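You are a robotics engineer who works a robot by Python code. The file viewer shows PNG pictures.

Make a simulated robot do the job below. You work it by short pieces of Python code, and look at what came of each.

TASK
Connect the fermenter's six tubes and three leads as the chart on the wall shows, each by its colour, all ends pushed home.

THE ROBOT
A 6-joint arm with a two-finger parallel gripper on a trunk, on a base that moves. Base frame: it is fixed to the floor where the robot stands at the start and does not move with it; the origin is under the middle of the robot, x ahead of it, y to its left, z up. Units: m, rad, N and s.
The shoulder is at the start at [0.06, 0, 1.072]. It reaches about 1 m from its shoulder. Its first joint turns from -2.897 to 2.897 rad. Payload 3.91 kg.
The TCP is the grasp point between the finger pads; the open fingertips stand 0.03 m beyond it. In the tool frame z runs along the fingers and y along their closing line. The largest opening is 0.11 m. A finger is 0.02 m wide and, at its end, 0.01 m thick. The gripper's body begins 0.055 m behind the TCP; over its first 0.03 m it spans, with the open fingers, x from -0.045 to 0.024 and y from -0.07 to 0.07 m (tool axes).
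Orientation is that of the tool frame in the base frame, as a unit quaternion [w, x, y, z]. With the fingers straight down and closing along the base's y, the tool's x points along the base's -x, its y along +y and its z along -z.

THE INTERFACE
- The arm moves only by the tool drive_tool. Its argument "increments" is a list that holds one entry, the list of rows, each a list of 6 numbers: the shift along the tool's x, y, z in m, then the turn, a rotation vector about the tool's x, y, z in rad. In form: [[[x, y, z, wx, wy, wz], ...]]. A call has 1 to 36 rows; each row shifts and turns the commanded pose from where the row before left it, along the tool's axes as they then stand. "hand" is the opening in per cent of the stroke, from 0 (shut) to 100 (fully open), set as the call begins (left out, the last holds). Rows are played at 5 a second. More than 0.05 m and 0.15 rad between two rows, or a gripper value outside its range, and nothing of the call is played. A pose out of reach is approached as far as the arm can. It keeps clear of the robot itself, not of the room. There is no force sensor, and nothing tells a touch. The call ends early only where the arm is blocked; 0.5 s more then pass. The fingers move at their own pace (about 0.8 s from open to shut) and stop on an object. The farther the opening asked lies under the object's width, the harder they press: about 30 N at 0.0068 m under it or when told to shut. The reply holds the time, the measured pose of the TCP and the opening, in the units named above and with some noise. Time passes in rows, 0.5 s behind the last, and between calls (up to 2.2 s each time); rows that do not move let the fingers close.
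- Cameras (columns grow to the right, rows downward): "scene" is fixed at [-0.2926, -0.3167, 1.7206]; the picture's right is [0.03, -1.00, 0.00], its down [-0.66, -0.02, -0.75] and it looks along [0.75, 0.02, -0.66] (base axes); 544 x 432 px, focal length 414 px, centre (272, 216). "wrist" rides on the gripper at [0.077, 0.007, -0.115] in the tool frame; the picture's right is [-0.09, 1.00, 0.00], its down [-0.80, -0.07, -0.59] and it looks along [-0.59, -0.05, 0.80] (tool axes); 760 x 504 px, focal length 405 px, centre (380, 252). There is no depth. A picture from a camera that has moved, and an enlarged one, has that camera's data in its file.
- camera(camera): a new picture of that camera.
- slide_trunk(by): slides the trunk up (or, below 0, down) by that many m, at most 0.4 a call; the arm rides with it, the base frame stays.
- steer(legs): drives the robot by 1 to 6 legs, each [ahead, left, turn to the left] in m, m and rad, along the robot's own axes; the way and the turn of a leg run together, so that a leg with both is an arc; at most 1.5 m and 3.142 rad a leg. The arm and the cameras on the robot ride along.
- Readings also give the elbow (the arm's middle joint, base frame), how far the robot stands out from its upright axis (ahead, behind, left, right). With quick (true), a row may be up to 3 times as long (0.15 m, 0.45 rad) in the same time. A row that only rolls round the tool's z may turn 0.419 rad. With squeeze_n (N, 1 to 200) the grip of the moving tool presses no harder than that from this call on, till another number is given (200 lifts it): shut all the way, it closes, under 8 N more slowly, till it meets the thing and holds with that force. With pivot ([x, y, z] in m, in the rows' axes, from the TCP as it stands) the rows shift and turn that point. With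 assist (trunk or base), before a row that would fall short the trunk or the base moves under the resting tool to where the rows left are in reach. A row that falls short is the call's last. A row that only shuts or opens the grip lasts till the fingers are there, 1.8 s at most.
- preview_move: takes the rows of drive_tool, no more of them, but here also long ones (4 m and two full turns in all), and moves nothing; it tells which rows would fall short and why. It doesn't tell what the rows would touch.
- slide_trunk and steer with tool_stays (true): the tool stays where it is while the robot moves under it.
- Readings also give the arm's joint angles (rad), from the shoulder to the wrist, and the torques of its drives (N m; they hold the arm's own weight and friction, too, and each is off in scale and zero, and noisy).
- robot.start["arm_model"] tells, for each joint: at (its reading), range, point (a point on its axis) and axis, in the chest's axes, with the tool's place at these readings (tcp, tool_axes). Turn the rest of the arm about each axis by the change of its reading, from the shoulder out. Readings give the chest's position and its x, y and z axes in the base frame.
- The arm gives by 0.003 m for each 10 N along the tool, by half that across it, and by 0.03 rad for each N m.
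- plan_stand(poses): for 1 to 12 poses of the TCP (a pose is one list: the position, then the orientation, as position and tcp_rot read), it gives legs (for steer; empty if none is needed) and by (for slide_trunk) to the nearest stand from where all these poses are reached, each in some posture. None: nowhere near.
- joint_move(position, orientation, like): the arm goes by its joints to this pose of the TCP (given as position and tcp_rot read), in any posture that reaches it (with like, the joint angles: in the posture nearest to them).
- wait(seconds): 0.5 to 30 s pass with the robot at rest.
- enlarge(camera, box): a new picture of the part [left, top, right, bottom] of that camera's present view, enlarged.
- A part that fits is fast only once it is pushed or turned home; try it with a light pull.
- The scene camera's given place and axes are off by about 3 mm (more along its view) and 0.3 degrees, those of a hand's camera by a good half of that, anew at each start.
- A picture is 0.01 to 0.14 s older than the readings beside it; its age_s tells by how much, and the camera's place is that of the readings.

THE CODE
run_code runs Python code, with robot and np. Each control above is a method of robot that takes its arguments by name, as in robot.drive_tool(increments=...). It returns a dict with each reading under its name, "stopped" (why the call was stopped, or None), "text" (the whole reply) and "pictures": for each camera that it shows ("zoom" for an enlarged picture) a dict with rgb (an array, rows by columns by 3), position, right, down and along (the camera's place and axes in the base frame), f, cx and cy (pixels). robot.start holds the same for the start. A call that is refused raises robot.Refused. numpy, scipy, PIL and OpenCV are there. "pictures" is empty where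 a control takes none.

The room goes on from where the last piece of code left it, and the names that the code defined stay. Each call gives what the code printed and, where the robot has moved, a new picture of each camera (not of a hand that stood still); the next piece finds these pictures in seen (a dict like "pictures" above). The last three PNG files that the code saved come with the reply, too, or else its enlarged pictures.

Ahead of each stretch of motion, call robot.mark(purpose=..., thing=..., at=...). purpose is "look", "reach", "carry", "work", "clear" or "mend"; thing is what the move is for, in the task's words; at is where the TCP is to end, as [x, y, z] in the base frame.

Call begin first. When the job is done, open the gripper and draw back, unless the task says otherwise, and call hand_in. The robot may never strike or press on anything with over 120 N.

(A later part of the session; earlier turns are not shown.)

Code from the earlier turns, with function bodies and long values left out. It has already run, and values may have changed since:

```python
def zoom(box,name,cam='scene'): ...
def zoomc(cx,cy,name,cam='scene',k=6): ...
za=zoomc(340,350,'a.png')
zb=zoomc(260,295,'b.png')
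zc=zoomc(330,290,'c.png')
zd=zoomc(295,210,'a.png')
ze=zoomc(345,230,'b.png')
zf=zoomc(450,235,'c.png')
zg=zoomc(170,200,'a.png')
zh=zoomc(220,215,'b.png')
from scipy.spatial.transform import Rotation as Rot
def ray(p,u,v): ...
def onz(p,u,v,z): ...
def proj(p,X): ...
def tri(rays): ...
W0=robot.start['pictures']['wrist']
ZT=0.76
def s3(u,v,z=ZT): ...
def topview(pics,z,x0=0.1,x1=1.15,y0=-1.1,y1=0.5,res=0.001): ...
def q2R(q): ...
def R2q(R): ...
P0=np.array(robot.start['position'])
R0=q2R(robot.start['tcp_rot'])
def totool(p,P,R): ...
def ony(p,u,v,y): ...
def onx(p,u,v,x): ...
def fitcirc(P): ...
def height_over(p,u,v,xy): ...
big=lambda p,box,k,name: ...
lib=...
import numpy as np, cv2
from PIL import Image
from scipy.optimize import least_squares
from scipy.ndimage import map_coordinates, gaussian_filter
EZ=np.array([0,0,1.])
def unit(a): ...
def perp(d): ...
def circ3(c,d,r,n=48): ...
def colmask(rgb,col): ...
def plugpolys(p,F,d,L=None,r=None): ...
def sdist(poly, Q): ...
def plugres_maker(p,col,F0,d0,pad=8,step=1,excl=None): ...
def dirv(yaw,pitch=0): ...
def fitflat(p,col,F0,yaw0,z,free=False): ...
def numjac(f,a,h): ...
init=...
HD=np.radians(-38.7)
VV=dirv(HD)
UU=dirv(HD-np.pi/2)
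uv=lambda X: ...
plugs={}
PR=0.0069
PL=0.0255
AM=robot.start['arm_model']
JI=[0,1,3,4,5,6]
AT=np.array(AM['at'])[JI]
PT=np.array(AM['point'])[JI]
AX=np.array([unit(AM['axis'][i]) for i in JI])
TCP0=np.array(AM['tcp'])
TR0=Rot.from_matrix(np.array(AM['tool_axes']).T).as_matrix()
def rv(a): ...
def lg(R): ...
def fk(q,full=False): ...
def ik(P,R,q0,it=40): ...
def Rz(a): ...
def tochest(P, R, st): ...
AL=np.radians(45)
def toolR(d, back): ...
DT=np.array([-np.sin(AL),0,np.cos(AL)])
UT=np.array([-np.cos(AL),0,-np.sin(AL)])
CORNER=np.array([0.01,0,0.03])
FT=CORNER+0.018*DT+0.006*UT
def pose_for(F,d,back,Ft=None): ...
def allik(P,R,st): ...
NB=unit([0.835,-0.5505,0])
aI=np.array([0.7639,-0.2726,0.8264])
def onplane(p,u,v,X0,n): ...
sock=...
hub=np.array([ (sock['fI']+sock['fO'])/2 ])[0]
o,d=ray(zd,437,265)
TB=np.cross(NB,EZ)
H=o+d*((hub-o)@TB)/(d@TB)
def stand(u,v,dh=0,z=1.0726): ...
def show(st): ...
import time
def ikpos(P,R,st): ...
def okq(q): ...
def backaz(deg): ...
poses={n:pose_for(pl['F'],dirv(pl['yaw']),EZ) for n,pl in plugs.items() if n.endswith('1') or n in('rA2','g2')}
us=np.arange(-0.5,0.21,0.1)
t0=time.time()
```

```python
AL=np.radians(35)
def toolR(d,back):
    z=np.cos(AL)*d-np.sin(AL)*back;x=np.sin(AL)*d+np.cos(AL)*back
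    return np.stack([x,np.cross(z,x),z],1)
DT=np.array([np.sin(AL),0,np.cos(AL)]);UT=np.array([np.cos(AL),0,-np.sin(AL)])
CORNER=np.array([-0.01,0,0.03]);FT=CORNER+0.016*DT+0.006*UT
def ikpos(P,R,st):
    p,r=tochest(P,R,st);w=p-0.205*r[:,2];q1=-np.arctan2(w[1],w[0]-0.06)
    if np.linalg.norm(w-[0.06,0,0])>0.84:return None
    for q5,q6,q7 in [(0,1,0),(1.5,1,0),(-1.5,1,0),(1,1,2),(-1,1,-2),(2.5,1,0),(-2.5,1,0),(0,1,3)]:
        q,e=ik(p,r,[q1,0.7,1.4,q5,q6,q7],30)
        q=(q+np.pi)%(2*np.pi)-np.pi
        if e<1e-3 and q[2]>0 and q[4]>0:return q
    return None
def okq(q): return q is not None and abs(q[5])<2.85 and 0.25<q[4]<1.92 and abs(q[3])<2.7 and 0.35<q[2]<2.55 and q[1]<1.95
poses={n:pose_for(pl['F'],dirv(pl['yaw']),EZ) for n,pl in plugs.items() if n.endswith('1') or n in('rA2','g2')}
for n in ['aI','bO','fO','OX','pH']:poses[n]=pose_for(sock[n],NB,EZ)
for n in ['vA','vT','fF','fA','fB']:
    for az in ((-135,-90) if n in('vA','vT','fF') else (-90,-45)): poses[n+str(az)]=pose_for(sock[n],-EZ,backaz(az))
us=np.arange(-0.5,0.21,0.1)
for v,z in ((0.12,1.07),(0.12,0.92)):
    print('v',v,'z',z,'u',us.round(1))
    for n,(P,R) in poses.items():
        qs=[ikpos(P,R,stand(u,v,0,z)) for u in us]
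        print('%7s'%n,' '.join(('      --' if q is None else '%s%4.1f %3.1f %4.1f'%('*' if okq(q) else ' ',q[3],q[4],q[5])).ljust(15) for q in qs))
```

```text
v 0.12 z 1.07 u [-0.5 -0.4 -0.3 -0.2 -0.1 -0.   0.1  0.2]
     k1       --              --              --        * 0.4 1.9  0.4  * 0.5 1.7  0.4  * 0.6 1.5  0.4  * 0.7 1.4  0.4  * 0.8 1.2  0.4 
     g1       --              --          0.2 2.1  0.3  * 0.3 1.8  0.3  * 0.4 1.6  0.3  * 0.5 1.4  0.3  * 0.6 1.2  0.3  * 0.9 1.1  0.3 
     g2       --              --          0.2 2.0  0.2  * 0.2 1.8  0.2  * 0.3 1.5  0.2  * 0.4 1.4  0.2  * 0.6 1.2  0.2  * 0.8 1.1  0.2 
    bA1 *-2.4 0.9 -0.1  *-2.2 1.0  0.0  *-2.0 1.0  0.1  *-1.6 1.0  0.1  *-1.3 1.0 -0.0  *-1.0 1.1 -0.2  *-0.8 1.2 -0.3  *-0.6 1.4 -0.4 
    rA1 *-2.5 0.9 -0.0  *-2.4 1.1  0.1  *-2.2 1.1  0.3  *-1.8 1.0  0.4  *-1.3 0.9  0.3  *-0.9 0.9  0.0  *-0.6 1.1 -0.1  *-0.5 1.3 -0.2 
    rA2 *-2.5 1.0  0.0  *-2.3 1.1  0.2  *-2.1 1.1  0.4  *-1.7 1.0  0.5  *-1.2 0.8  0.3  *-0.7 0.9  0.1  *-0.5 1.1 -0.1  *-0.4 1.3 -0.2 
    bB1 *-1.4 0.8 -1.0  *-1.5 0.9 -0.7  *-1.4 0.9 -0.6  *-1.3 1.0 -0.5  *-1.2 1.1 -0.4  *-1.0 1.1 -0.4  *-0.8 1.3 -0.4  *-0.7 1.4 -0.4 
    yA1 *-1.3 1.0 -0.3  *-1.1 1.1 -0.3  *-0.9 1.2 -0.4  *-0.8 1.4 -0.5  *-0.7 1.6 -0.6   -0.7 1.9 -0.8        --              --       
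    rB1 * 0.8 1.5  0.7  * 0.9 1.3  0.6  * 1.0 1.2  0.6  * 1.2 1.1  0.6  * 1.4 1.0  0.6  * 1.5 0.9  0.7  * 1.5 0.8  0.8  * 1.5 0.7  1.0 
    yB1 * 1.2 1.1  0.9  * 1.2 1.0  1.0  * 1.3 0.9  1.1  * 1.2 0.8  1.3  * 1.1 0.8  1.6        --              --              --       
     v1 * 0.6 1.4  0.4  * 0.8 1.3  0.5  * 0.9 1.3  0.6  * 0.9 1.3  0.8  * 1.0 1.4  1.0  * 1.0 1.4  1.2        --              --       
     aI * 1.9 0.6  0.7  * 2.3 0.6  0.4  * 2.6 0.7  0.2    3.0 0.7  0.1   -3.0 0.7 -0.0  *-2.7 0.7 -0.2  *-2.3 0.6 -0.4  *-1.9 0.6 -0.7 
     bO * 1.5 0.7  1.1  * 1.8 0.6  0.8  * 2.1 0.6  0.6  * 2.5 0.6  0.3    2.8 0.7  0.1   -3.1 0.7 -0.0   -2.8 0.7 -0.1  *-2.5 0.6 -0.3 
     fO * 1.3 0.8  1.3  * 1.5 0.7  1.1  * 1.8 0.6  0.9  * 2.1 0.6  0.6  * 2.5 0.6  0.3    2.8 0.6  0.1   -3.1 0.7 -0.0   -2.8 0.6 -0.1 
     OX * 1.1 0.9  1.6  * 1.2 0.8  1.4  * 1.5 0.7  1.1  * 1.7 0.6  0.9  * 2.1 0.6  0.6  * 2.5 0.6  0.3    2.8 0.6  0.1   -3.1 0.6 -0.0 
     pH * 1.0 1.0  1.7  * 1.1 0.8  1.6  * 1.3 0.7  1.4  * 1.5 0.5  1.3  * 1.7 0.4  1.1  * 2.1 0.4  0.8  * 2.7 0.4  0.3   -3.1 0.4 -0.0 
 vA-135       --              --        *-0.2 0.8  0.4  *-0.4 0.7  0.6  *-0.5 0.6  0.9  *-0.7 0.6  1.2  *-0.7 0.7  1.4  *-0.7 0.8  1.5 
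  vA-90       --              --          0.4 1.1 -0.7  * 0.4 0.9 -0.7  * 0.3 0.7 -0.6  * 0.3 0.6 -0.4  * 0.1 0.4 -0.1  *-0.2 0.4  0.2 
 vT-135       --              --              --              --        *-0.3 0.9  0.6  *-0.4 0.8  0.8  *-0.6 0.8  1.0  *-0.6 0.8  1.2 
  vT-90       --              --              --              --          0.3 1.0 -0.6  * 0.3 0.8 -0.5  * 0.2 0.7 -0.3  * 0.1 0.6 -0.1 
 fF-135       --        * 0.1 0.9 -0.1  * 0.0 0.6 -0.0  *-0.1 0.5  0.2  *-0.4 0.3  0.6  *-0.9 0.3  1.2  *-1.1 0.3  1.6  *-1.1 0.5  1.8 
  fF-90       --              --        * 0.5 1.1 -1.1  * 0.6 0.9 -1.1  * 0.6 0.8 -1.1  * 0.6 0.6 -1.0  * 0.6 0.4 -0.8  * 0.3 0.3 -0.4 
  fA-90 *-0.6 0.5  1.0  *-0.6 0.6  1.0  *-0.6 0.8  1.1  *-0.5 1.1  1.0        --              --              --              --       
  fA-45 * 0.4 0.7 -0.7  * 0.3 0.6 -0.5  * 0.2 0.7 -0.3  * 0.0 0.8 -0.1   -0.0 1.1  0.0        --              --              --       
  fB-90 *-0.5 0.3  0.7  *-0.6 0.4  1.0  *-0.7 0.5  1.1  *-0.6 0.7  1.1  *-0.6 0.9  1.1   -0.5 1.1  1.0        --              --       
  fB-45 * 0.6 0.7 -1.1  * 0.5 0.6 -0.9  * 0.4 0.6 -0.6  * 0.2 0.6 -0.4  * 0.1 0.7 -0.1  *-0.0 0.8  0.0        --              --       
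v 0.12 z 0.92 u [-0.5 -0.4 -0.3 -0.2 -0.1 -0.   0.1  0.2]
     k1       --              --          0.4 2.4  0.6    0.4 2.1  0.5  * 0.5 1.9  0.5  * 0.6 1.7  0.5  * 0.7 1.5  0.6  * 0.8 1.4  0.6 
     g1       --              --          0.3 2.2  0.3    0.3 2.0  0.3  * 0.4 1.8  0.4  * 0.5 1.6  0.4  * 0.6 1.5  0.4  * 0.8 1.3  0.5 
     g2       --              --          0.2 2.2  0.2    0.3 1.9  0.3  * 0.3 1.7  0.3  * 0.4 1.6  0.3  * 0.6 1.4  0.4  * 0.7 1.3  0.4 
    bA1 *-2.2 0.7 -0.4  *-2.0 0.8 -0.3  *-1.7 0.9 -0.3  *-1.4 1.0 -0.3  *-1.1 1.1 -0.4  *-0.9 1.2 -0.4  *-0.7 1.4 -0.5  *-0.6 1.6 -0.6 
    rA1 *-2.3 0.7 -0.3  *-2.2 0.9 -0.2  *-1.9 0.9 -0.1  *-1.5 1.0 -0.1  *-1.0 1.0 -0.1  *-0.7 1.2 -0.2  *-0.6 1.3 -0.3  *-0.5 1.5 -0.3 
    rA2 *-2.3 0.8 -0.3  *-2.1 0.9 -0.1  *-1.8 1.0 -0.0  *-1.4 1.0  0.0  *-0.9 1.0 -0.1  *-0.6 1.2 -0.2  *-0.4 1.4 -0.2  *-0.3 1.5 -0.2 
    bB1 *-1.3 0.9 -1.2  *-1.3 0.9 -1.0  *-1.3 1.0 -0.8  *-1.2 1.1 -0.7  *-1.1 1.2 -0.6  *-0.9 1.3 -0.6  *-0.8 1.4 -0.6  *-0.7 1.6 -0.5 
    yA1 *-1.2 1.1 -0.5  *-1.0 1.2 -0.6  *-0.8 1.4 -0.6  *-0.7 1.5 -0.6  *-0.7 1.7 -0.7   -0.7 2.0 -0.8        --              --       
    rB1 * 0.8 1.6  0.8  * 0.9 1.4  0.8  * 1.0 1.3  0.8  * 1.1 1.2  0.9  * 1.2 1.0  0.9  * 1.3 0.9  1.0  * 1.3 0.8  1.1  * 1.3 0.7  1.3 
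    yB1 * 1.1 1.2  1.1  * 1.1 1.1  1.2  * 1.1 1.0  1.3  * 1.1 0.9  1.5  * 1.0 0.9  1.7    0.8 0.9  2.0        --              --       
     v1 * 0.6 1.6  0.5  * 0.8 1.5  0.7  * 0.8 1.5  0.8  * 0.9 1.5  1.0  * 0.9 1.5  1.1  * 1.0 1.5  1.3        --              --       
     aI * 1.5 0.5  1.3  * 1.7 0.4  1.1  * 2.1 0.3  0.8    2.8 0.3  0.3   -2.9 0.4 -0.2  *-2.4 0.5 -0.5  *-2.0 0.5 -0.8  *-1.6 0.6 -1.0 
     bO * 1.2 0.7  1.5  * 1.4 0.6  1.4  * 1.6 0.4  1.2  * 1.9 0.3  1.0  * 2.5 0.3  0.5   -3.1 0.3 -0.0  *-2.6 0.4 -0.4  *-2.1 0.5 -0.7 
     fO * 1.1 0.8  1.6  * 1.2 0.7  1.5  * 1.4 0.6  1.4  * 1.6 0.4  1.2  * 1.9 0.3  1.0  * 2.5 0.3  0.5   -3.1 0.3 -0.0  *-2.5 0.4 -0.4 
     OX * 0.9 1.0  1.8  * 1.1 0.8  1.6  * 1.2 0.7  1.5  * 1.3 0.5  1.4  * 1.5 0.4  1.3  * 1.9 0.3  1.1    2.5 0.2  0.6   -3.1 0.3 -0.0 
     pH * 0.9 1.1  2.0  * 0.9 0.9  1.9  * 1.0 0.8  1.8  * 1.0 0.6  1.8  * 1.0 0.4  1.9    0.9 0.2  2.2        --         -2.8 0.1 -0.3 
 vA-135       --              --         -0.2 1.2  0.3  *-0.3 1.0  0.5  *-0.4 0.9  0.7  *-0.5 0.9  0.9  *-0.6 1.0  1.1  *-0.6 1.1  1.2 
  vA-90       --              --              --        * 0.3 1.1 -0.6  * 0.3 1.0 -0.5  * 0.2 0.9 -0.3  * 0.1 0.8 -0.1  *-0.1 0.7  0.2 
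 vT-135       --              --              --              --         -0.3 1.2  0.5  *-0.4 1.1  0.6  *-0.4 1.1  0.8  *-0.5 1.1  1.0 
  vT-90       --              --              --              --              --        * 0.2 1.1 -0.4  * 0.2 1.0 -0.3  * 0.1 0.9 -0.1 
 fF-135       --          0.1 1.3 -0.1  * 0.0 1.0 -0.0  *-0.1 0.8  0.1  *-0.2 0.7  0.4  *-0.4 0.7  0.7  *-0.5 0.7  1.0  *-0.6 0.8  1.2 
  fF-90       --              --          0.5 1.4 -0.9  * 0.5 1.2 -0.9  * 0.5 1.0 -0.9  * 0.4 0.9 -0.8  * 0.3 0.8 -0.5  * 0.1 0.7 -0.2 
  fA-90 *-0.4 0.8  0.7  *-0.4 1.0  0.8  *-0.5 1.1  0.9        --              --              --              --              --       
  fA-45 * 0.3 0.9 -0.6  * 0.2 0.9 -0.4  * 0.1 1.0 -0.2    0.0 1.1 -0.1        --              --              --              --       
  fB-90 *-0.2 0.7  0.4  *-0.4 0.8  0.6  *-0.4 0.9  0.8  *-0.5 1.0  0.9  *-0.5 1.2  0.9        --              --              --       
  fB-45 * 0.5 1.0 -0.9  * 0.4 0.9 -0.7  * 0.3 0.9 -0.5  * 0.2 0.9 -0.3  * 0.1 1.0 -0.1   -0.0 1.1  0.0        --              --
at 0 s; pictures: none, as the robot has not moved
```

```python
def rollback(phi): # hand leans to the left (phi>0) about the socket axis
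    return np.cos(np.radians(phi))*EZ+np.sin(np.radians(phi))*np.cross(EZ,NB)
def ikseed(P,R,st,w3):
    p,r=tochest(P,R,st);w=p-0.205*r[:,2];q1=-np.arctan2(w[1],w[0]-0.06)
    q,e=ik(p,r,[q1,0.9,1.5,*w3],40)
    return q if e<1e-3 and q[2]>0 else None
def fm(q): return '      --       ' if q is None else '%4.1f|%5.2f %4.2f'%(q[2],q[3],q[4])
us=np.arange(-0.2,0.11,0.05)
for v,z in ((0.14,1.07),(0.14,0.97),(0.14,0.9)):
    print('v',v,'z',z,'u',us.round(2))
    for n,phi in (('aO',25),('bI',25),('bO',25),('bO',40),('fI',25),('fI',40),('aI',-25),('fO',-15),('OX',0)):
        P,R=pose_for(sock[n],NB,rollback(phi));s=-1 if phi>0 else 1
        print('%3s %3d'%(n,phi),' '.join(fm(ikseed(P,R,stand(u,v,0,z),(2.4*s,0.6,0.4*s))) for u in us))
    for n in ('yA1','yB1','k1'):
        pl=plugs[n];P,R=pose_for(pl['F'],dirv(pl['yaw']),EZ)
        print('%7s'%n,' '.join(fm(ikseed(P,R,stand(u,v,0,z),(-1 if n=='yA1' else 1,1.3,0))) for u in us))
```

```text
v 0.14 z 1.07 u [-0.2  -0.15 -0.1  -0.05 -0.    0.05  0.1 ]
 aO  25  1.9|-2.94 0.91  1.9|-2.79 0.91  1.9|-2.63 0.90  1.9|-2.47 0.88  1.8|-2.31 0.86  1.7|-2.15 0.85  1.6|-1.99 0.84
 bI  25  1.9|-3.09 0.88  1.9|-2.94 0.90  1.9|-2.78 0.90  1.9|-2.63 0.89  1.8|-2.47 0.87  1.8|-2.31 0.85  1.7|-2.14 0.84
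 bO  25  1.9|-3.22 0.84  1.9|-3.07 0.87  1.9|-2.92 0.89  1.9|-2.77 0.89  1.9|-2.61 0.88  1.8|-2.45 0.86  1.8|-2.29 0.85
 bO  40  1.9|-2.99 1.02  1.9|-2.85 1.05  1.9|-2.70 1.05  1.9|-2.54 1.04  1.9|-2.39 1.02  1.8|-2.24 1.00  1.7|-2.09 0.98
 fI  25  1.8|-3.37 0.78  1.9|-3.22 0.83  1.9|-3.07 0.86  1.9|-2.92 0.88  1.9|-2.76 0.88  1.9|-2.61 0.87  1.8|-2.45 0.86
 fI  40  1.9|-3.13 0.97  1.9|-2.99 1.01  1.9|-2.84 1.03  1.9|-2.69 1.04  1.9|-2.54 1.03  1.8|-2.39 1.01  1.8|-2.24 0.99
 aI -25  1.8| 2.47 0.79  1.8| 2.62 0.79  1.8| 2.77 0.78  1.8| 2.92 0.76  1.8| 3.06 0.73  1.7| 3.20 0.69  1.6| 3.35 0.65
 fO -15  1.5| 1.85 0.69  1.6| 2.01 0.68  1.7| 2.18 0.68  1.7| 2.34 0.68  1.7| 2.51 0.69  1.8| 2.68 0.69  1.8| 2.84 0.69
 OX   0  1.4| 1.77 0.61  1.5| 1.94 0.59  1.6| 2.12 0.59  1.6| 2.31 0.60  1.7| 2.49 0.62  1.8| 2.67 0.64  1.8| 2.84 0.66
    yA1  1.2|-0.74 1.36  1.0|-0.69 1.46  0.9|-0.65 1.58  0.6|-0.62 1.71  0.3|-0.62 1.87       --              --       
    yB1  0.8| 1.26 0.82  0.7| 1.22 0.79  0.6| 1.15 0.77  0.4| 1.06 0.77  0.2| 0.93 0.79       --              --       
     k1  0.7| 0.38 1.88  0.9| 0.41 1.76  1.0| 0.44 1.66  1.1| 0.49 1.56  1.2| 0.55 1.48  1.3| 0.61 1.40  1.4| 0.68 1.33
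v 0.14 z 0.97 u [-0.2  -0.15 -0.1  -0.05 -0.    0.05  0.1 ]
 aO  25  2.0|-2.89 0.70  2.0|-2.71 0.72  2.0|-2.52 0.74  1.9|-2.34 0.75  1.9|-2.16 0.76  1.8|-1.99 0.78  1.7|-1.83 0.80
 bI  25  2.0|-3.08 0.66  2.0|-2.89 0.69  2.0|-2.70 0.71  2.0|-2.51 0.73  1.9|-2.33 0.74  1.8|-2.15 0.75  1.8|-1.99 0.77
 bO  25  1.9|-3.25 0.61  2.0|-3.06 0.65  2.0|-2.87 0.69  2.0|-2.68 0.71  1.9|-2.50 0.72  1.9|-2.32 0.74  1.8|-2.14 0.75
 bO  40  2.0|-2.97 0.82  2.0|-2.80 0.86  2.0|-2.63 0.88  2.0|-2.46 0.89  1.9|-2.29 0.90  1.9|-2.13 0.91  1.8|-1.97 0.92
 fI  25  1.9|-3.44 0.56  1.9|-3.24 0.61  1.9|-3.05 0.65  2.0|-2.86 0.68  2.0|-2.67 0.70  1.9|-2.49 0.72  1.9|-2.31 0.73
 fI  40  1.9|-3.12 0.77  2.0|-2.96 0.81  2.0|-2.79 0.85  2.0|-2.62 0.87  2.0|-2.45 0.88  1.9|-2.29 0.89  1.9|-2.12 0.90
 aI -25  1.8| 2.28 0.60  1.8| 2.47 0.58  1.8| 2.66 0.56  1.8| 2.85 0.54  1.8| 3.03 0.52  1.8| 3.22 0.51  1.7| 3.42 0.49
 fO -15  1.5| 1.63 0.64  1.6| 1.76 0.59  1.7| 1.92 0.55  1.7| 2.09 0.51  1.8| 2.29 0.49  1.8| 2.50 0.47  1.8| 2.71 0.46
 OX   0  1.4| 1.52 0.57  1.5| 1.66 0.52  1.6| 1.82 0.48  1.7| 2.01 0.44  1.7| 2.22 0.42  1.8| 2.46 0.42  1.8| 2.71 0.43
    yA1  1.3|-0.73 1.45  1.1|-0.68 1.55  0.9|-0.65 1.65  0.7|-0.63 1.77  0.5|-0.63 1.92       --              --       
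    yB1  0.9| 1.18 0.85  0.8| 1.13 0.82  0.7| 1.07 0.81  0.5| 0.99 0.80  0.3| 0.89 0.83       --              --       
     k1  0.8| 0.39 1.97  0.9| 0.42 1.86  1.1| 0.45 1.76  1.2| 0.49 1.67  1.3| 0.54 1.59  1.4| 0.60 1.51  1.5| 0.67 1.44
v 0.14 z 0.9 u [-0.2  -0.15 -0.1  -0.05 -0.    0.05  0.1 ]
 aO  25  2.0|-2.81 0.52  2.0|-2.58 0.57  2.0|-2.37 0.62  1.9|-2.17 0.66  1.9|-1.99 0.70  1.8|-1.83 0.74  1.7|-1.68 0.78
 bI  25  2.0|-3.05 0.47  2.0|-2.80 0.52  2.0|-2.57 0.57  2.0|-2.36 0.61  1.9|-2.16 0.65  1.8|-1.98 0.69  1.8|-1.82 0.73
 bO  25  1.9|-3.29 0.41  2.0|-3.02 0.47  2.0|-2.78 0.52  2.0|-2.55 0.57  1.9|-2.34 0.61  1.9|-2.15 0.65  1.8|-1.97 0.69
 bO  40  2.0|-2.92 0.64  2.0|-2.72 0.69  2.0|-2.53 0.74  2.0|-2.34 0.77  1.9|-2.17 0.81  1.9|-2.00 0.84  1.8|-1.85 0.88
 fI  25  1.8|-3.58 0.36  1.9|-3.28 0.41  1.9|-3.01 0.46  2.0|-2.77 0.51  2.0|-2.54 0.56  1.9|-2.33 0.60  1.9|-2.14 0.65
 fI  40  1.9|-3.12 0.58  2.0|-2.91 0.64  2.0|-2.72 0.69  2.0|-2.52 0.73  2.0|-2.34 0.77  1.9|-2.16 0.80  1.9|-2.00 0.84
 aI -25  1.8| 2.00 0.45  1.8| 2.20 0.40  1.8| 2.43 0.36  1.8| 2.70 0.34  1.8| 2.98 0.34  1.8| 3.26 0.35  1.7| 3.52 0.36
 fO -15  1.5| 1.43 0.62  1.6| 1.52 0.55  1.7| 1.63 0.48  1.7| 1.76 0.41  1.7| 1.92 0.34  1.7| 2.13 0.28  1.7| 2.43 0.26
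 OX   0  1.4| 1.31 0.57  1.5| 1.40 0.50  1.6| 1.50 0.42  1.6| 1.62 0.35  1.7| 1.77 0.29  1.7| 2.00 0.23  1.7| 2.37 0.21
    yA1  1.3|-0.72 1.53  1.1|-0.68 1.63  1.0|-0.66 1.73  0.8|-0.64 1.84  0.5|-0.65 1.98       --              --       
    yB1  0.9| 1.10 0.89  0.8| 1.06 0.86  0.7| 1.00 0.85  0.5| 0.93 0.85  0.3| 0.83 0.88       --              --       
     k1  0.8| 0.41 2.06  0.9| 0.43 1.96  1.1| 0.46 1.86  1.2| 0.50 1.78  1.3| 0.55 1.70  1.4| 0.60 1.62  1.5| 0.66 1.55
at 0 s; pictures: none, as the robot has not moved
```

```python
LOG=[]
class S: pass
def upd(r):
    S.r=r;S.P=np.array(r['position']);S.R=q2R(r['tcp_rot']);S.q=np.array(r['joint angles'])[JI];S.w=r['width']
    S.cp=np.array(r['chest position']);S.cR=Rot.from_matrix(np.array(r['chest axes']).T).as_matrix();S.tq=np.array(r['joint torques'])[JI]
    LOG.append({k:v for k,v in r.items() if k not in('pictures',)})
    if r.get('stopped'):print('STOPPED',r['stopped'])
upd(robot.start)
robot.mark(purpose='reach',thing='blue tube',at=[0.60,0.06,1.0])
r=robot.steer(legs=[[0.1478,-0.0086,-0.675]]);upd(r);print(r['text'])
```

```text
time: 2.3
position: [0.604, 0.0572, 1.1397]
tcp_rot: [-0.001, 0.331, 0.943, -0.001]
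width: 0.11
joint angles: [-1.161, 0.375, 0.0, 1.473, 0.0, 1.295, 1.161]
joint torques: [-0.26, -14.38, 0.15, -9.06, -0.9, -0.03, 0.17]
elbow: [0.2826, -0.0399, 1.4916]
trunk travel left (down, up): [-0.487, 0.053]
robot x, y, heading: [0.1352, -0.0564, -0.672]
stands out: [0.344, 0.28, 0.457, 0.28]
chest position: [0.1353, -0.0553, 1.0725]
chest axes: [[0.7802, -0.6255, 0.0002], [0.6255, 0.7802, -0.0012], [0.0006, 0.001, 1.0]]
at 2 s; pictures: scene, wrist
```

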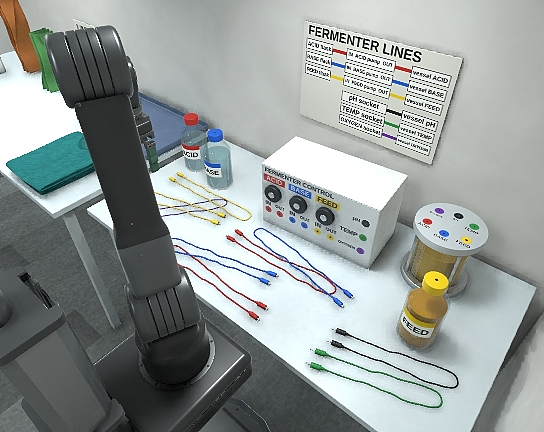

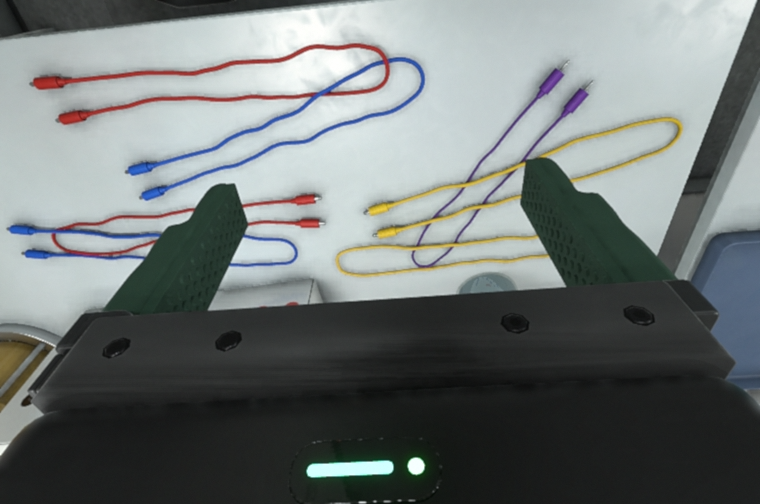

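```python
def wz(X,k=6,name=None,cam='wrist',base=None):
    p=base or robot.camera(camera=cam)['pictures'][cam]
    u,v=proj(p,X);W,H=(544,432) if cam=='scene' else (760,504)
    w,h=W/k,H/k
    l=int(round(min(max(u-w/2,0),W-np.ceil(w)))); t=int(round(min(max(v-h/2,0),H-np.ceil(h))))
    z=robot.enlarge(camera=cam,box=[l,t,int(l+np.ceil(w)),int(t+np.ceil(h))])['pictures']['zoom']
    z['P']=S.P.copy();z['R']=S.R.copy();z['cam']=cam;z['id']=len(LOG)
    if name:Image.fromarray(z['rgb']).save(name)
    return z
W1=seen['wrist']
print({k:v for k,v in totool(W1,S.P,S.R).items() if k!='rgb'})
V1={}
for g in (('rA1','rA2'),('bA1','bA2'),('bB1','bB2'),('rB1','rB2'),('yA1','yA2'),('v1','v2')):
    z=wz((plugs[g[0]]['F']+plugs[g[1]]['F'])/2,6,base=W1)
    for n in g:
        V1[n]=z;pl=plugs[n]
        x0,e0=fitflat(pl['pic'],pl['col'],pl['F'],pl['yaw'],ZT+PR)
        x,e=fitflat(z,pl['col'],pl['F'],pl['yaw'],ZT+PR);x,e=fitflat(z,pl['col'],x,x[2],ZT+PR,True)
        c0=np.array([*x0[:2],ZT+PR])-PL/2*dirv(x0[2]);c1=np.array([*x[:2],ZT+PR])-x[3]/2*dirv(x[2])
        X,ee=tri([(pl['pic']['position'],unit(c0-pl['pic']['position'])),(z['position'],unit(c1-z['position']))])
        print(n,(c1-c0)*1000,round(np.degrees(x[2]-x0[2]),1),x[3:]*1000,round(e,3),X,round(ee[0]*2000,1))
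Image.fromarray(V1['rB1']['rgb']).save('a.png');Image.fromarray(V1['v1']['rgb']).save('b.png')
zz=zoom([90,20,200,190],'c.png')
```

```text
{'position': array([ 0.0773,  0.0075, -0.1119]), 'right': array([-0.0891,  0.996 ,  0.0009]), 'down': array([-0.8002, -0.071 , -0.5955]), 'along': array([-0.593 , -0.0537,  0.8034]), 'f': 404.8, 'cx': 380.0, 'cy': 252.0, 'age_s': 0.038}
rA1 [-7.1386  0.837   0.    ] 0.4 [25.4298  6.5675] 0.146 [ 0.4093 -0.2652  0.7708] 4.7
rA2 [-7.1141  0.9965  0.    ] 0.4 [25.3623  6.5909] 0.165 [ 0.3746 -0.2451  0.7708] 4.8
bA1 [-7.1247  0.391   0.    ] 0.2 [25.3883  6.4789] 0.129 [ 0.5256 -0.2907  0.7708] 4.5
bA2 [-7.1382  0.5088  0.    ] -0.1 [25.2654  6.5206] 0.126 [ 0.4967 -0.2694  0.7708] 4.5
bB1 [-8.2932 -0.7652  0.    ] 0.5 [25.3091  6.5191] 0.18 [ 0.4559 -0.5107  0.7717] 4.6
bB2 [-9.047  -1.3424  0.    ] 0.0 [24.186   6.5517] 0.199 [ 0.4253 -0.4794  0.7724] 4.6
rB1 [-6.9572  0.6105  0.    ] 0.6 [25.2356  6.6403] 0.104 [ 0.7022 -0.1748  0.7704] 4.5
rB2 [-6.7686  0.7368  0.    ] 0.5 [25.1573  6.6494] 0.119 [ 0.6734 -0.15    0.7704] 4.5
yA1 [-7.0631  0.2755  0.    ] 0.8 [25.5747  6.6414] 0.086 [ 0.7884 -0.1067  0.7707] 4.4
yA2 [-6.5435  0.862   0.    ] 0.4 [25.3361  6.6237] 0.103 [ 0.752  -0.0891  0.7701] 4.4
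v1 [-5.7879  1.0684  0.    ] -0.2 [25.6075  6.4857] 0.104 [0.8042 0.1768 0.7722] 3.9
v2 [-5.7333  1.0675  0.    ] -0.1 [25.6903  6.5043] 0.103 [0.7656 0.1671 0.7721] 3.8
at 2 s; pictures: a.png, b.png, c.png
```

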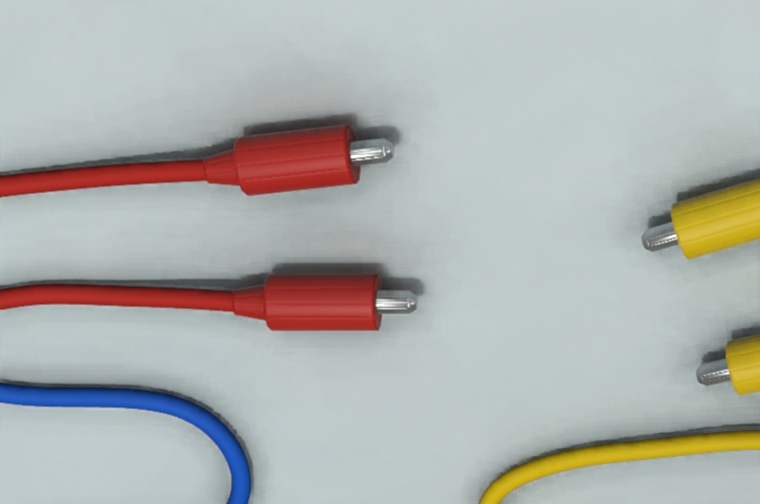

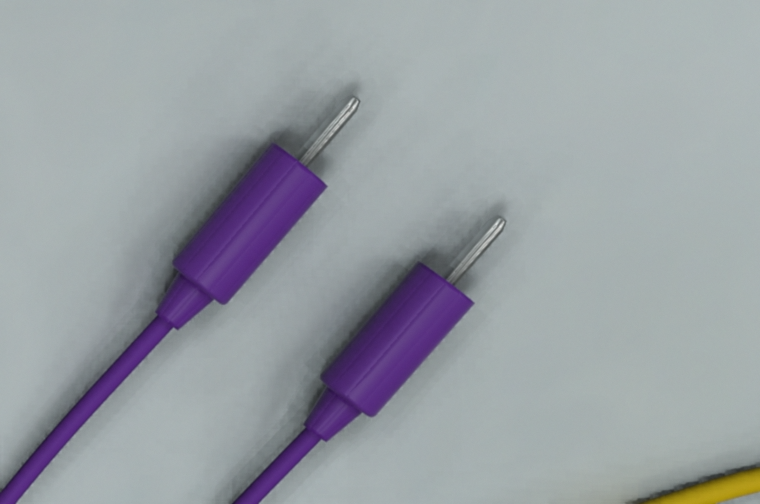

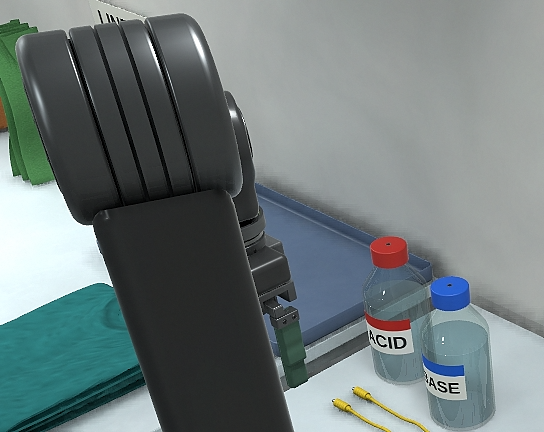

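```python
print(W0['position'],W0['along'],W0['right']);print(W1['position'],W1['along'],W1['right']);print(V1['v1']['position'],V1['v1']['along'])
for i in range(4):
    r=robot.wait(seconds=0.5);upd(r);p=robot.camera(camera='wrist')['pictures']['wrist']
    t=totool(p,S.P,S.R)
    print(S.P,r['tcp_rot'],p['position'],p['along'],t['position'],r['chest position'],r['robot x, y, heading'],S.q)
```

```text
[0.22   0.3893 1.2525] [ 0.5928 -0.0517 -0.8037] [ 0.0864  0.9962 -0.0004]
[0.5486 0.1115 1.2517] [ 0.4273 -0.4136 -0.804 ] [ 0.6921  0.7218 -0.0036]
[0.5486 0.1115 1.2517] [ 0.4273 -0.4136 -0.804 ]
[0.6042 0.0571 1.1396] [-0.001, 0.331, 0.943, -0.001] [0.5487 0.1114 1.2516] [ 0.4275 -0.4135 -0.8039] [ 0.0774  0.0074 -0.1119] [0.1355, -0.0555, 1.0725] [0.1352, -0.0564, -0.672] [-1.161  0.375  1.473  0.     1.295  1.161]
[0.6042 0.057  1.1396] [-0.001, 0.331, 0.943, -0.001] [0.5487 0.1113 1.2516] [ 0.4275 -0.4135 -0.804 ] [ 0.0774  0.0074 -0.1119] [0.1355, -0.0555, 1.0725] [0.1352, -0.0564, -0.672] [-1.161  0.375  1.473  0.     1.295  1.161]
[0.6042 0.057  1.1396] [-0.001, 0.331, 0.943, -0.001] [0.5487 0.1113 1.2516] [ 0.4274 -0.4135 -0.804 ] [ 0.0774  0.0074 -0.1119] [0.1355, -0.0555, 1.0725] [0.1352, -0.0564, -0.672] [-1.161  0.375  1.473  0.     1.295  1.161]
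[0.6042 0.057  1.1396] [-0.001, 0.331, 0.943, -0.001] [0.5487 0.1113 1.2516] [ 0.4274 -0.4136 -0.804 ] [ 0.0774  0.0074 -0.1119] [0.1355, -0.0555, 1.0725] [0.1352, -0.0564, -0.672] [-1.161  0.375  1.473  0.     1.295  1.161]
at 4 s; pictures: scene, wrist
```

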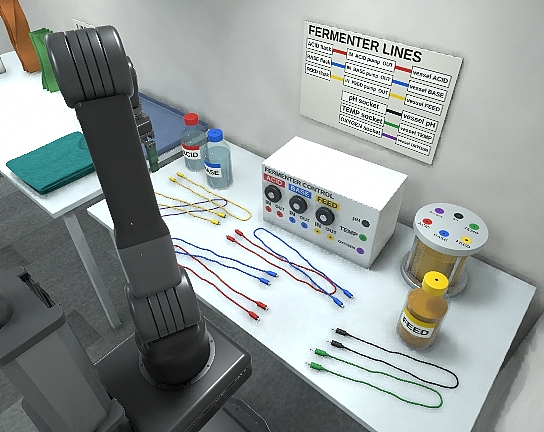

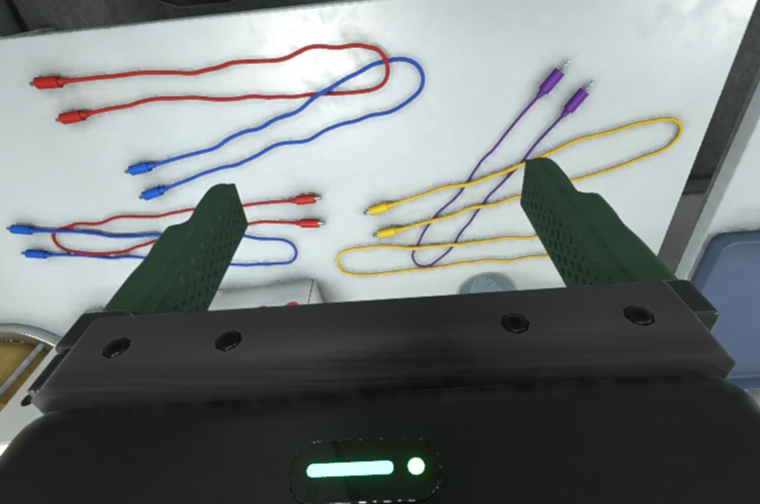

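```python
CAL=[]
def camR(p): return Rot.from_matrix(np.stack([p['right'],p['down'],p['along']],1)).as_matrix()
CAL.append((P0,R0,W0['position'],camR(W0)));CAL.append((S.P,S.R,seen['wrist']['position'],camR(seen['wrist'])))
def sync(r):
    upd(r);p=robot.camera(camera='wrist')['pictures']['wrist'];S.pic=p
    CAL.append((S.P,S.R,p['position'],camR(p)))
    S.Rc=Rot.from_matrix(np.array([R.T@C for P,R,c,C in CAL])).mean().as_matrix()
    S.c=np.mean([(C@S.Rc.T).T@(c-P) for P,R,c,C in CAL],0)
    S.Pr,S.Rr=S.P,S.R
    S.R=camR(p)@S.Rc.T;S.P=p['position']-S.R@S.c
robot.mark(purpose='reach',thing='blue tube',at=[0.604,0.057,1.0])
r=robot.slide_trunk(by=-0.14);sync(r);print(r['text']);print(S.pic['position'],S.pic['along'],S.c,S.P,S.Pr)
V2={}
for g in (('rA1','rA2'),('bA1','bA2'),('rB1','rB2'),('yA1','yA2'),('v1','v2')):
    z=wz((plugs[g[0]]['F']+plugs[g[1]]['F'])/2,5,base=S.pic)
    for n in g:V2[n]=z
```

```text
time: 6.6
position: [0.6056, 0.057, 0.999]
tcp_rot: [-0.001, 0.331, 0.943, -0.002]
width: 0.11
joint angles: [-1.159, 0.374, 0.0, 1.47, 0.0, 1.3, 1.159]
joint torques: [-0.2, -13.79, 0.06, -9.2, -0.88, -0.04, 0.16]
elbow: [0.2803, -0.041, 1.3495]
trunk travel left (down, up): [-0.347, 0.193]
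robot x, y, heading: [0.1352, -0.0564, -0.672]
stands out: [0.344, 0.28, 0.457, 0.28]
chest position: [0.1345, -0.0541, 0.9324]
chest axes: [[0.7805, -0.6252, -0.0001], [0.6252, 0.7805, -0.0012], [0.0008, 0.0009, 1.0]]
[0.5484 0.1105 1.115 ] [ 0.4272 -0.4124 -0.8046] [ 0.0773  0.0066 -0.1143] [0.6042 0.0567 1.0007] [0.6056 0.057  0.999 ]
at 7 s; pictures: scene, wrist, 054_zoom.png, 055_zoom.png, 056_zoom.png
```

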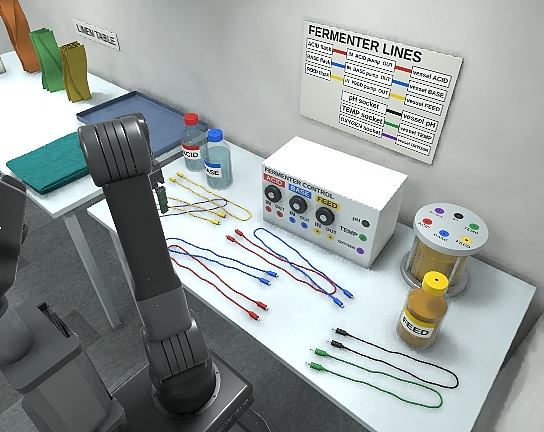

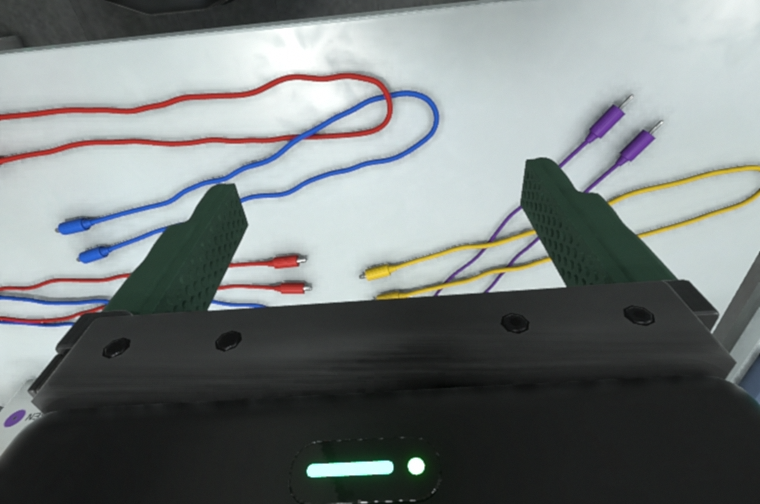

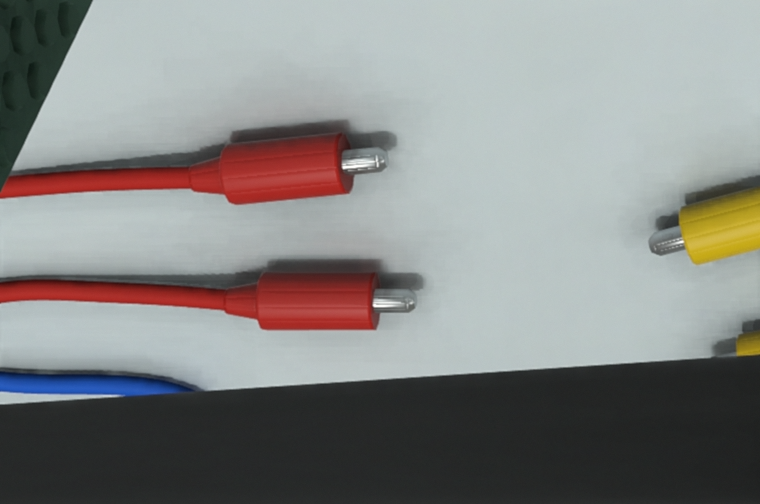

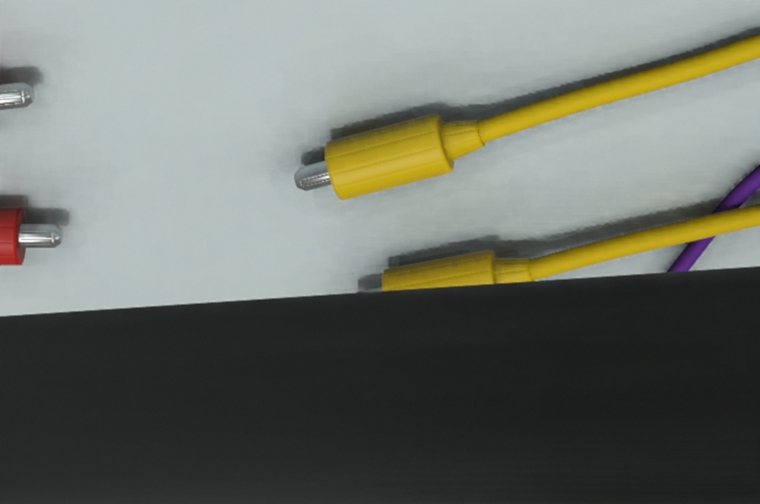

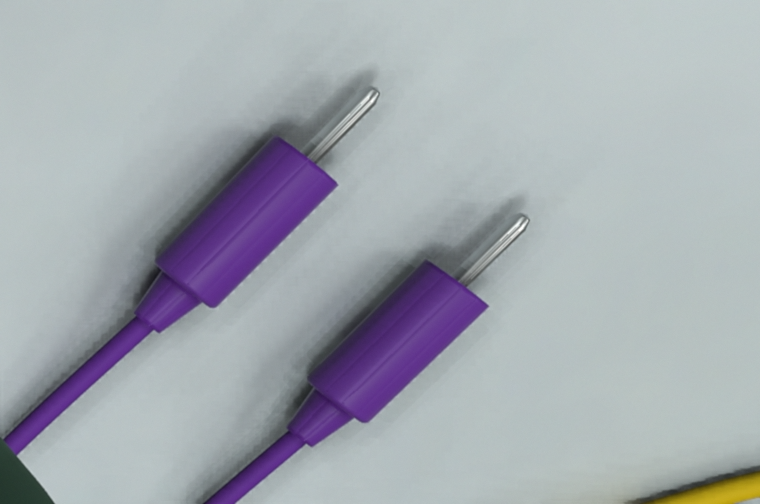

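```python
lib=r'''
def edgefind(p,Q,N,rad,sig=0.8,prefer=None):
    """sub-pixel edge along normals N at points Q; returns offsets and strengths"""
    if '_f' not in p: p['_f']=[gaussian_filter(p['rgb'][...,c].astype(float),sig) for c in range(3)]
    s=np.arange(-rad-2,rad+2.01,0.25);T=np.stack([-N[:,1],N[:,0]],1)
    prof=0
    for tt in (-1.5,0,1.5):
        X=Q[:,None,:]+s[None,:,None]*N[:,None,:]+tt*T[:,None,:]-0.5
        prof=prof+np.stack([map_coordinates(p['_f'][c],[X[...,1],X[...,0]],order=1,mode='nearest') for c in range(3)],-1)/3
    g=np.linalg.norm(np.gradient(prof,0.25,axis=1),axis=-1)
    if prefer is not None:
        m=colmask(prof,prefer);gm=np.clip(-np.gradient(m,0.25,axis=1),0,None)
        gm=gaussian_filter(gm,(0,5));g2=g*(gm/(gm.max(1,keepdims=True)+1e-6)+0.03)
    else:g2=g
    w=np.exp(-(s/(1.3*rad))**2);w[np.abs(s)>rad]=0
    i=(g2*w).argmax(1);off=np.zeros(len(Q));st=np.zeros(len(Q))
    for k in range(len(Q)):
        a,b=max(i[k]-7,0),min(i[k]+8,len(s));gg=np.clip(g[k,a:b]-0.5*g[k,a:b].max(),0,None)
        off[k]=(gg*s[a:b]).sum()/(gg.sum()+1e-9);st[k]=g[k,i[k]]
    return off,st
def polysamples(poly,step):
    A=poly.astype(float);B=np.roll(A,-1,0);l=np.linalg.norm(B-A,axis=1);c=np.r_[0,np.cumsum(l)]
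    t=np.arange(0,c[-1],step);i=np.clip(np.searchsorted(c,t,side='right')-1,0,len(A)-1)
    E=(B-A)[i]/(l[i,None]+1e-9);Q=A[i]+E*(t-c[i])[:,None];N=np.stack([E[:,1],-E[:,0]],1)
    if ((Q-Q.mean(0))*N).sum(1).mean()<0:N=-N
    return Q,N
def hull2(p,A): return cv2.convexHull(proj(p,A).astype(np.float32))[:,0,:]
def bodypoly(p,F,d,L,r): return hull2(p,np.vstack([circ3(F,d,r,64),circ3(F-L*d,d,r,64)]))
def plugedges(p,col,F,d,L,r,rad,occl=()):
    b=bodypoly(p,F,d,L,r);Q,N=polysamples(b,3.0);sc=p['f']/np.linalg.norm(F-p['position'])
    neck=hull2(p,np.vstack([circ3(F-L*d,d,0.0052),circ3(F-(L+0.012)*d,d,0.003)]))
    pin=hull2(p,np.vstack([circ3(F,d,0.003),circ3(F+0.014*d,d,0.003)]))
    h,w=p['rgb'].shape[:2]
    k=(sdist(neck,Q)>0.0006*sc)&(Q[:,0]>rad+3)&(Q[:,0]<w-rad-3)&(Q[:,1]>rad+3)&(Q[:,1]<h-rad-3)
    if (p['position']-F)@d>0:k&=sdist(pin,Q)>0.0005*sc
    for o in occl:k&=sdist(o,Q)>2
    Q,N=Q[k],N[k];off,st=edgefind(p,Q,N,rad,prefer=col);k=st>2.0
    return (Q+off[:,None]*N)[k]
def fitplug(p,col,x0,fun,h,rads=(8,4,2.5),occl=(),prior=None):
    """fun(x)->F,d,L,r"""
    x=np.array(x0,float)
    for rad in rads:
        E=plugedges(p,col,*fun(x),rad,occl)
        def g(a):
            e=sdist(bodypoly(p,*fun(a)),E)
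            return e if prior is None else np.r_[e,prior(a)]
        s=least_squares(g,x,x_scale=np.array(h)*10,jac=lambda a:numjac(g,a,h),loss='cauchy',f_scale=max(0.5,rad/5));x=s.x
    return x,np.median(np.abs(s.fun)),E
def draw(p,polys=(),pts=(),name=None,k=1):
    im=cv2.resize(p['rgb'],None,fx=k,fy=k,interpolation=cv2.INTER_CUBIC)
    for pl in polys: cv2.polylines(im,[np.round((np.array(pl)*k-0.5)*16).astype(np.int32)],True,(255,255,255),1,cv2.LINE_AA,4)
    for q in pts: cv2.circle(im,tuple(int(a) for a in np.round((np.array(q)*k-0.5)*16)),16,(255,0,255),-1,cv2.LINE_AA,4)
    if name:Image.fromarray(im).save(name)
    return im
'''
open('lib1.py','w').write(lib);exec(lib)
def flat(p,col,F,yaw,z,free=True,L=None,r=None):
    x,e=fitflat(p,col,F,yaw,z)
    if free: return fitplug(p,col,[x[0],x[1],x[2],PL,PR],lambda a:(np.array([a[0],a[1],z]),dirv(a[2]),a[3],a[4]),[1e-4,1e-4,.005,1e-4,1e-4],(4,2.5))
    return fitplug(p,col,x[:3],lambda a:(np.array([a[0],a[1],z]),dirv(a[2]),PL,PR),[1e-4,1e-4,.005],(4,2.5))
OBS=[]  # (view id, landmark, origin, unit direction)
VIEW={}
def addobs(view,p,name,X,sig=0.00015):
    VIEW[view]=(np.array(p['position']),camR(p));OBS.append((view,name,camR(p).T@unit(X-p['position']),sig))
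for n,pl in plugs.items():
    for view,p in (('scene',pl['pic']),('w1',V1.get(n)),('w2',V2.get(n) if n not in('rA1','rA2','yA1') else None)):
        if p is None:continue
        F0=pl['F']+([0,0,0] if view=='scene' else np.array([-0.007,0,0]))
        x,e,E=flat(p,pl['col'],F0,pl['yaw'],0.767)
        C=np.array([x[0],x[1],0.767])-x[3]/2*dirv(x[2]);addobs(view,p,n,C,0.00015 if view=='scene' else 0.0003)
        print(n,view,C[:2],round(np.degrees(x[2]),1),(x[3:]*1000).round(2),round(e,2))
        if n=='v1' and view=='w2':draw(p,[bodypoly(p,np.array([x[0],x[1],0.767]),dirv(x[2]),x[3],x[4])],E,'a.png',2)
```

```text
k1 scene [ 0.3333 -0.4795] 67.8 [25.5   8.45] 0.09
k2 scene [ 0.2984 -0.4651] 67.8 [25.95  6.58] 0.03
g1 scene [ 0.2734 -0.4221] 70.9 [25.64  6.56] 0.08
g2 scene [ 0.2355 -0.409 ] 71.2 [25.59  6.57] 0.09
bA1 scene [ 0.5313 -0.2923] -114.6 [25.24  6.47] 0.07
bA1 w1 [ 0.5241 -0.2915] -114.5 [25.19  6.61] 0.13
bA1 w2 [ 0.5231 -0.2934] -114.4 [24.87  6.75] 0.16
bA2 scene [ 0.502 -0.271] -120.1 [25.1   6.56] 0.13
bA2 w1 [ 0.495 -0.27 ] -120.1 [25.12  6.63] 0.13
bA2 w2 [ 0.4939 -0.2717] -120.1 [24.94  6.77] 0.15
rA1 scene [ 0.4141 -0.2669] -123.0 [25.04  6.59] 0.1
rA1 w1 [ 0.407  -0.2658] -122.8 [25.01  6.67] 0.18
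rA2 scene [ 0.3791 -0.2468] -129.4 [25.16  6.53] 0.09
rA2 w1 [ 0.372  -0.2455] -129.4 [25.05  6.66] 0.15
bB1 scene [ 0.4621 -0.5134] -138.5 [25.37  6.49] 0.11
bB1 w1 [ 0.4539 -0.5139] -138.6 [25.48  6.49] 0.19
bB2 scene [ 0.4319 -0.4821] -139.3 [25.52  6.48] 0.07
bB2 w1 [ 0.4227 -0.4832] -139.7 [23.92  6.73] 0.19
yA1 scene [ 0.7952 -0.1073] -119.6 [25.44  6.34] 0.1
yA1 w1 [ 0.7881 -0.1065] -118.7 [25.64  6.7 ] 0.1
yA2 scene [ 0.7581 -0.0897] -114.9 [25.04  6.39] 0.11
yA2 w1 [ 0.7515 -0.0884] -115.1 [25.41  6.65] 0.09
yA2 w2 [ 0.7518 -0.0891] -115.2 [25.4   6.73] 0.1
rB1 scene [ 0.7085 -0.1755] 46.6 [25.17  6.53] 0.12
rB1 w1 [ 0.7017 -0.1747] 46.4 [25.36  6.53] 0.05
rB1 w2 [ 0.7018 -0.1759] 46.5 [25.52  6.48] 0.08
rB2 scene [ 0.6795 -0.1507] 53.9 [25.2   6.47] 0.11
rB2 w1 [ 0.6727 -0.1495] 53.5 [24.91  6.74] 0.07
rB2 w2 [ 0.6727 -0.1508] 53.4 [25.41  6.57] 0.12
yB1 scene [1.0322 0.0861] 52.6 [25.6   6.42] 0.19
yB2 scene [1.0002 0.1103] 52.8 [25.21  6.48] 0.17
v1 scene [0.8115 0.1781] 105.0 [25.11  6.52] 0.07
v1 w1 [0.8058 0.1791] 105.1 [25.65  6.61] 0.08
v1 w2 [0.8066 0.18  ] 105.0 [25.78  6.58] 0.06
v2 scene [0.7724 0.1684] 103.7 [24.95  6.53] 0.07
v2 w1 [0.7668 0.1693] 103.3 [25.66  6.6 ] 0.12
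v2 w2 [0.7675 0.1702] 103.4 [25.76  6.61] 0.05
at 7 s; pictures: a.png
```

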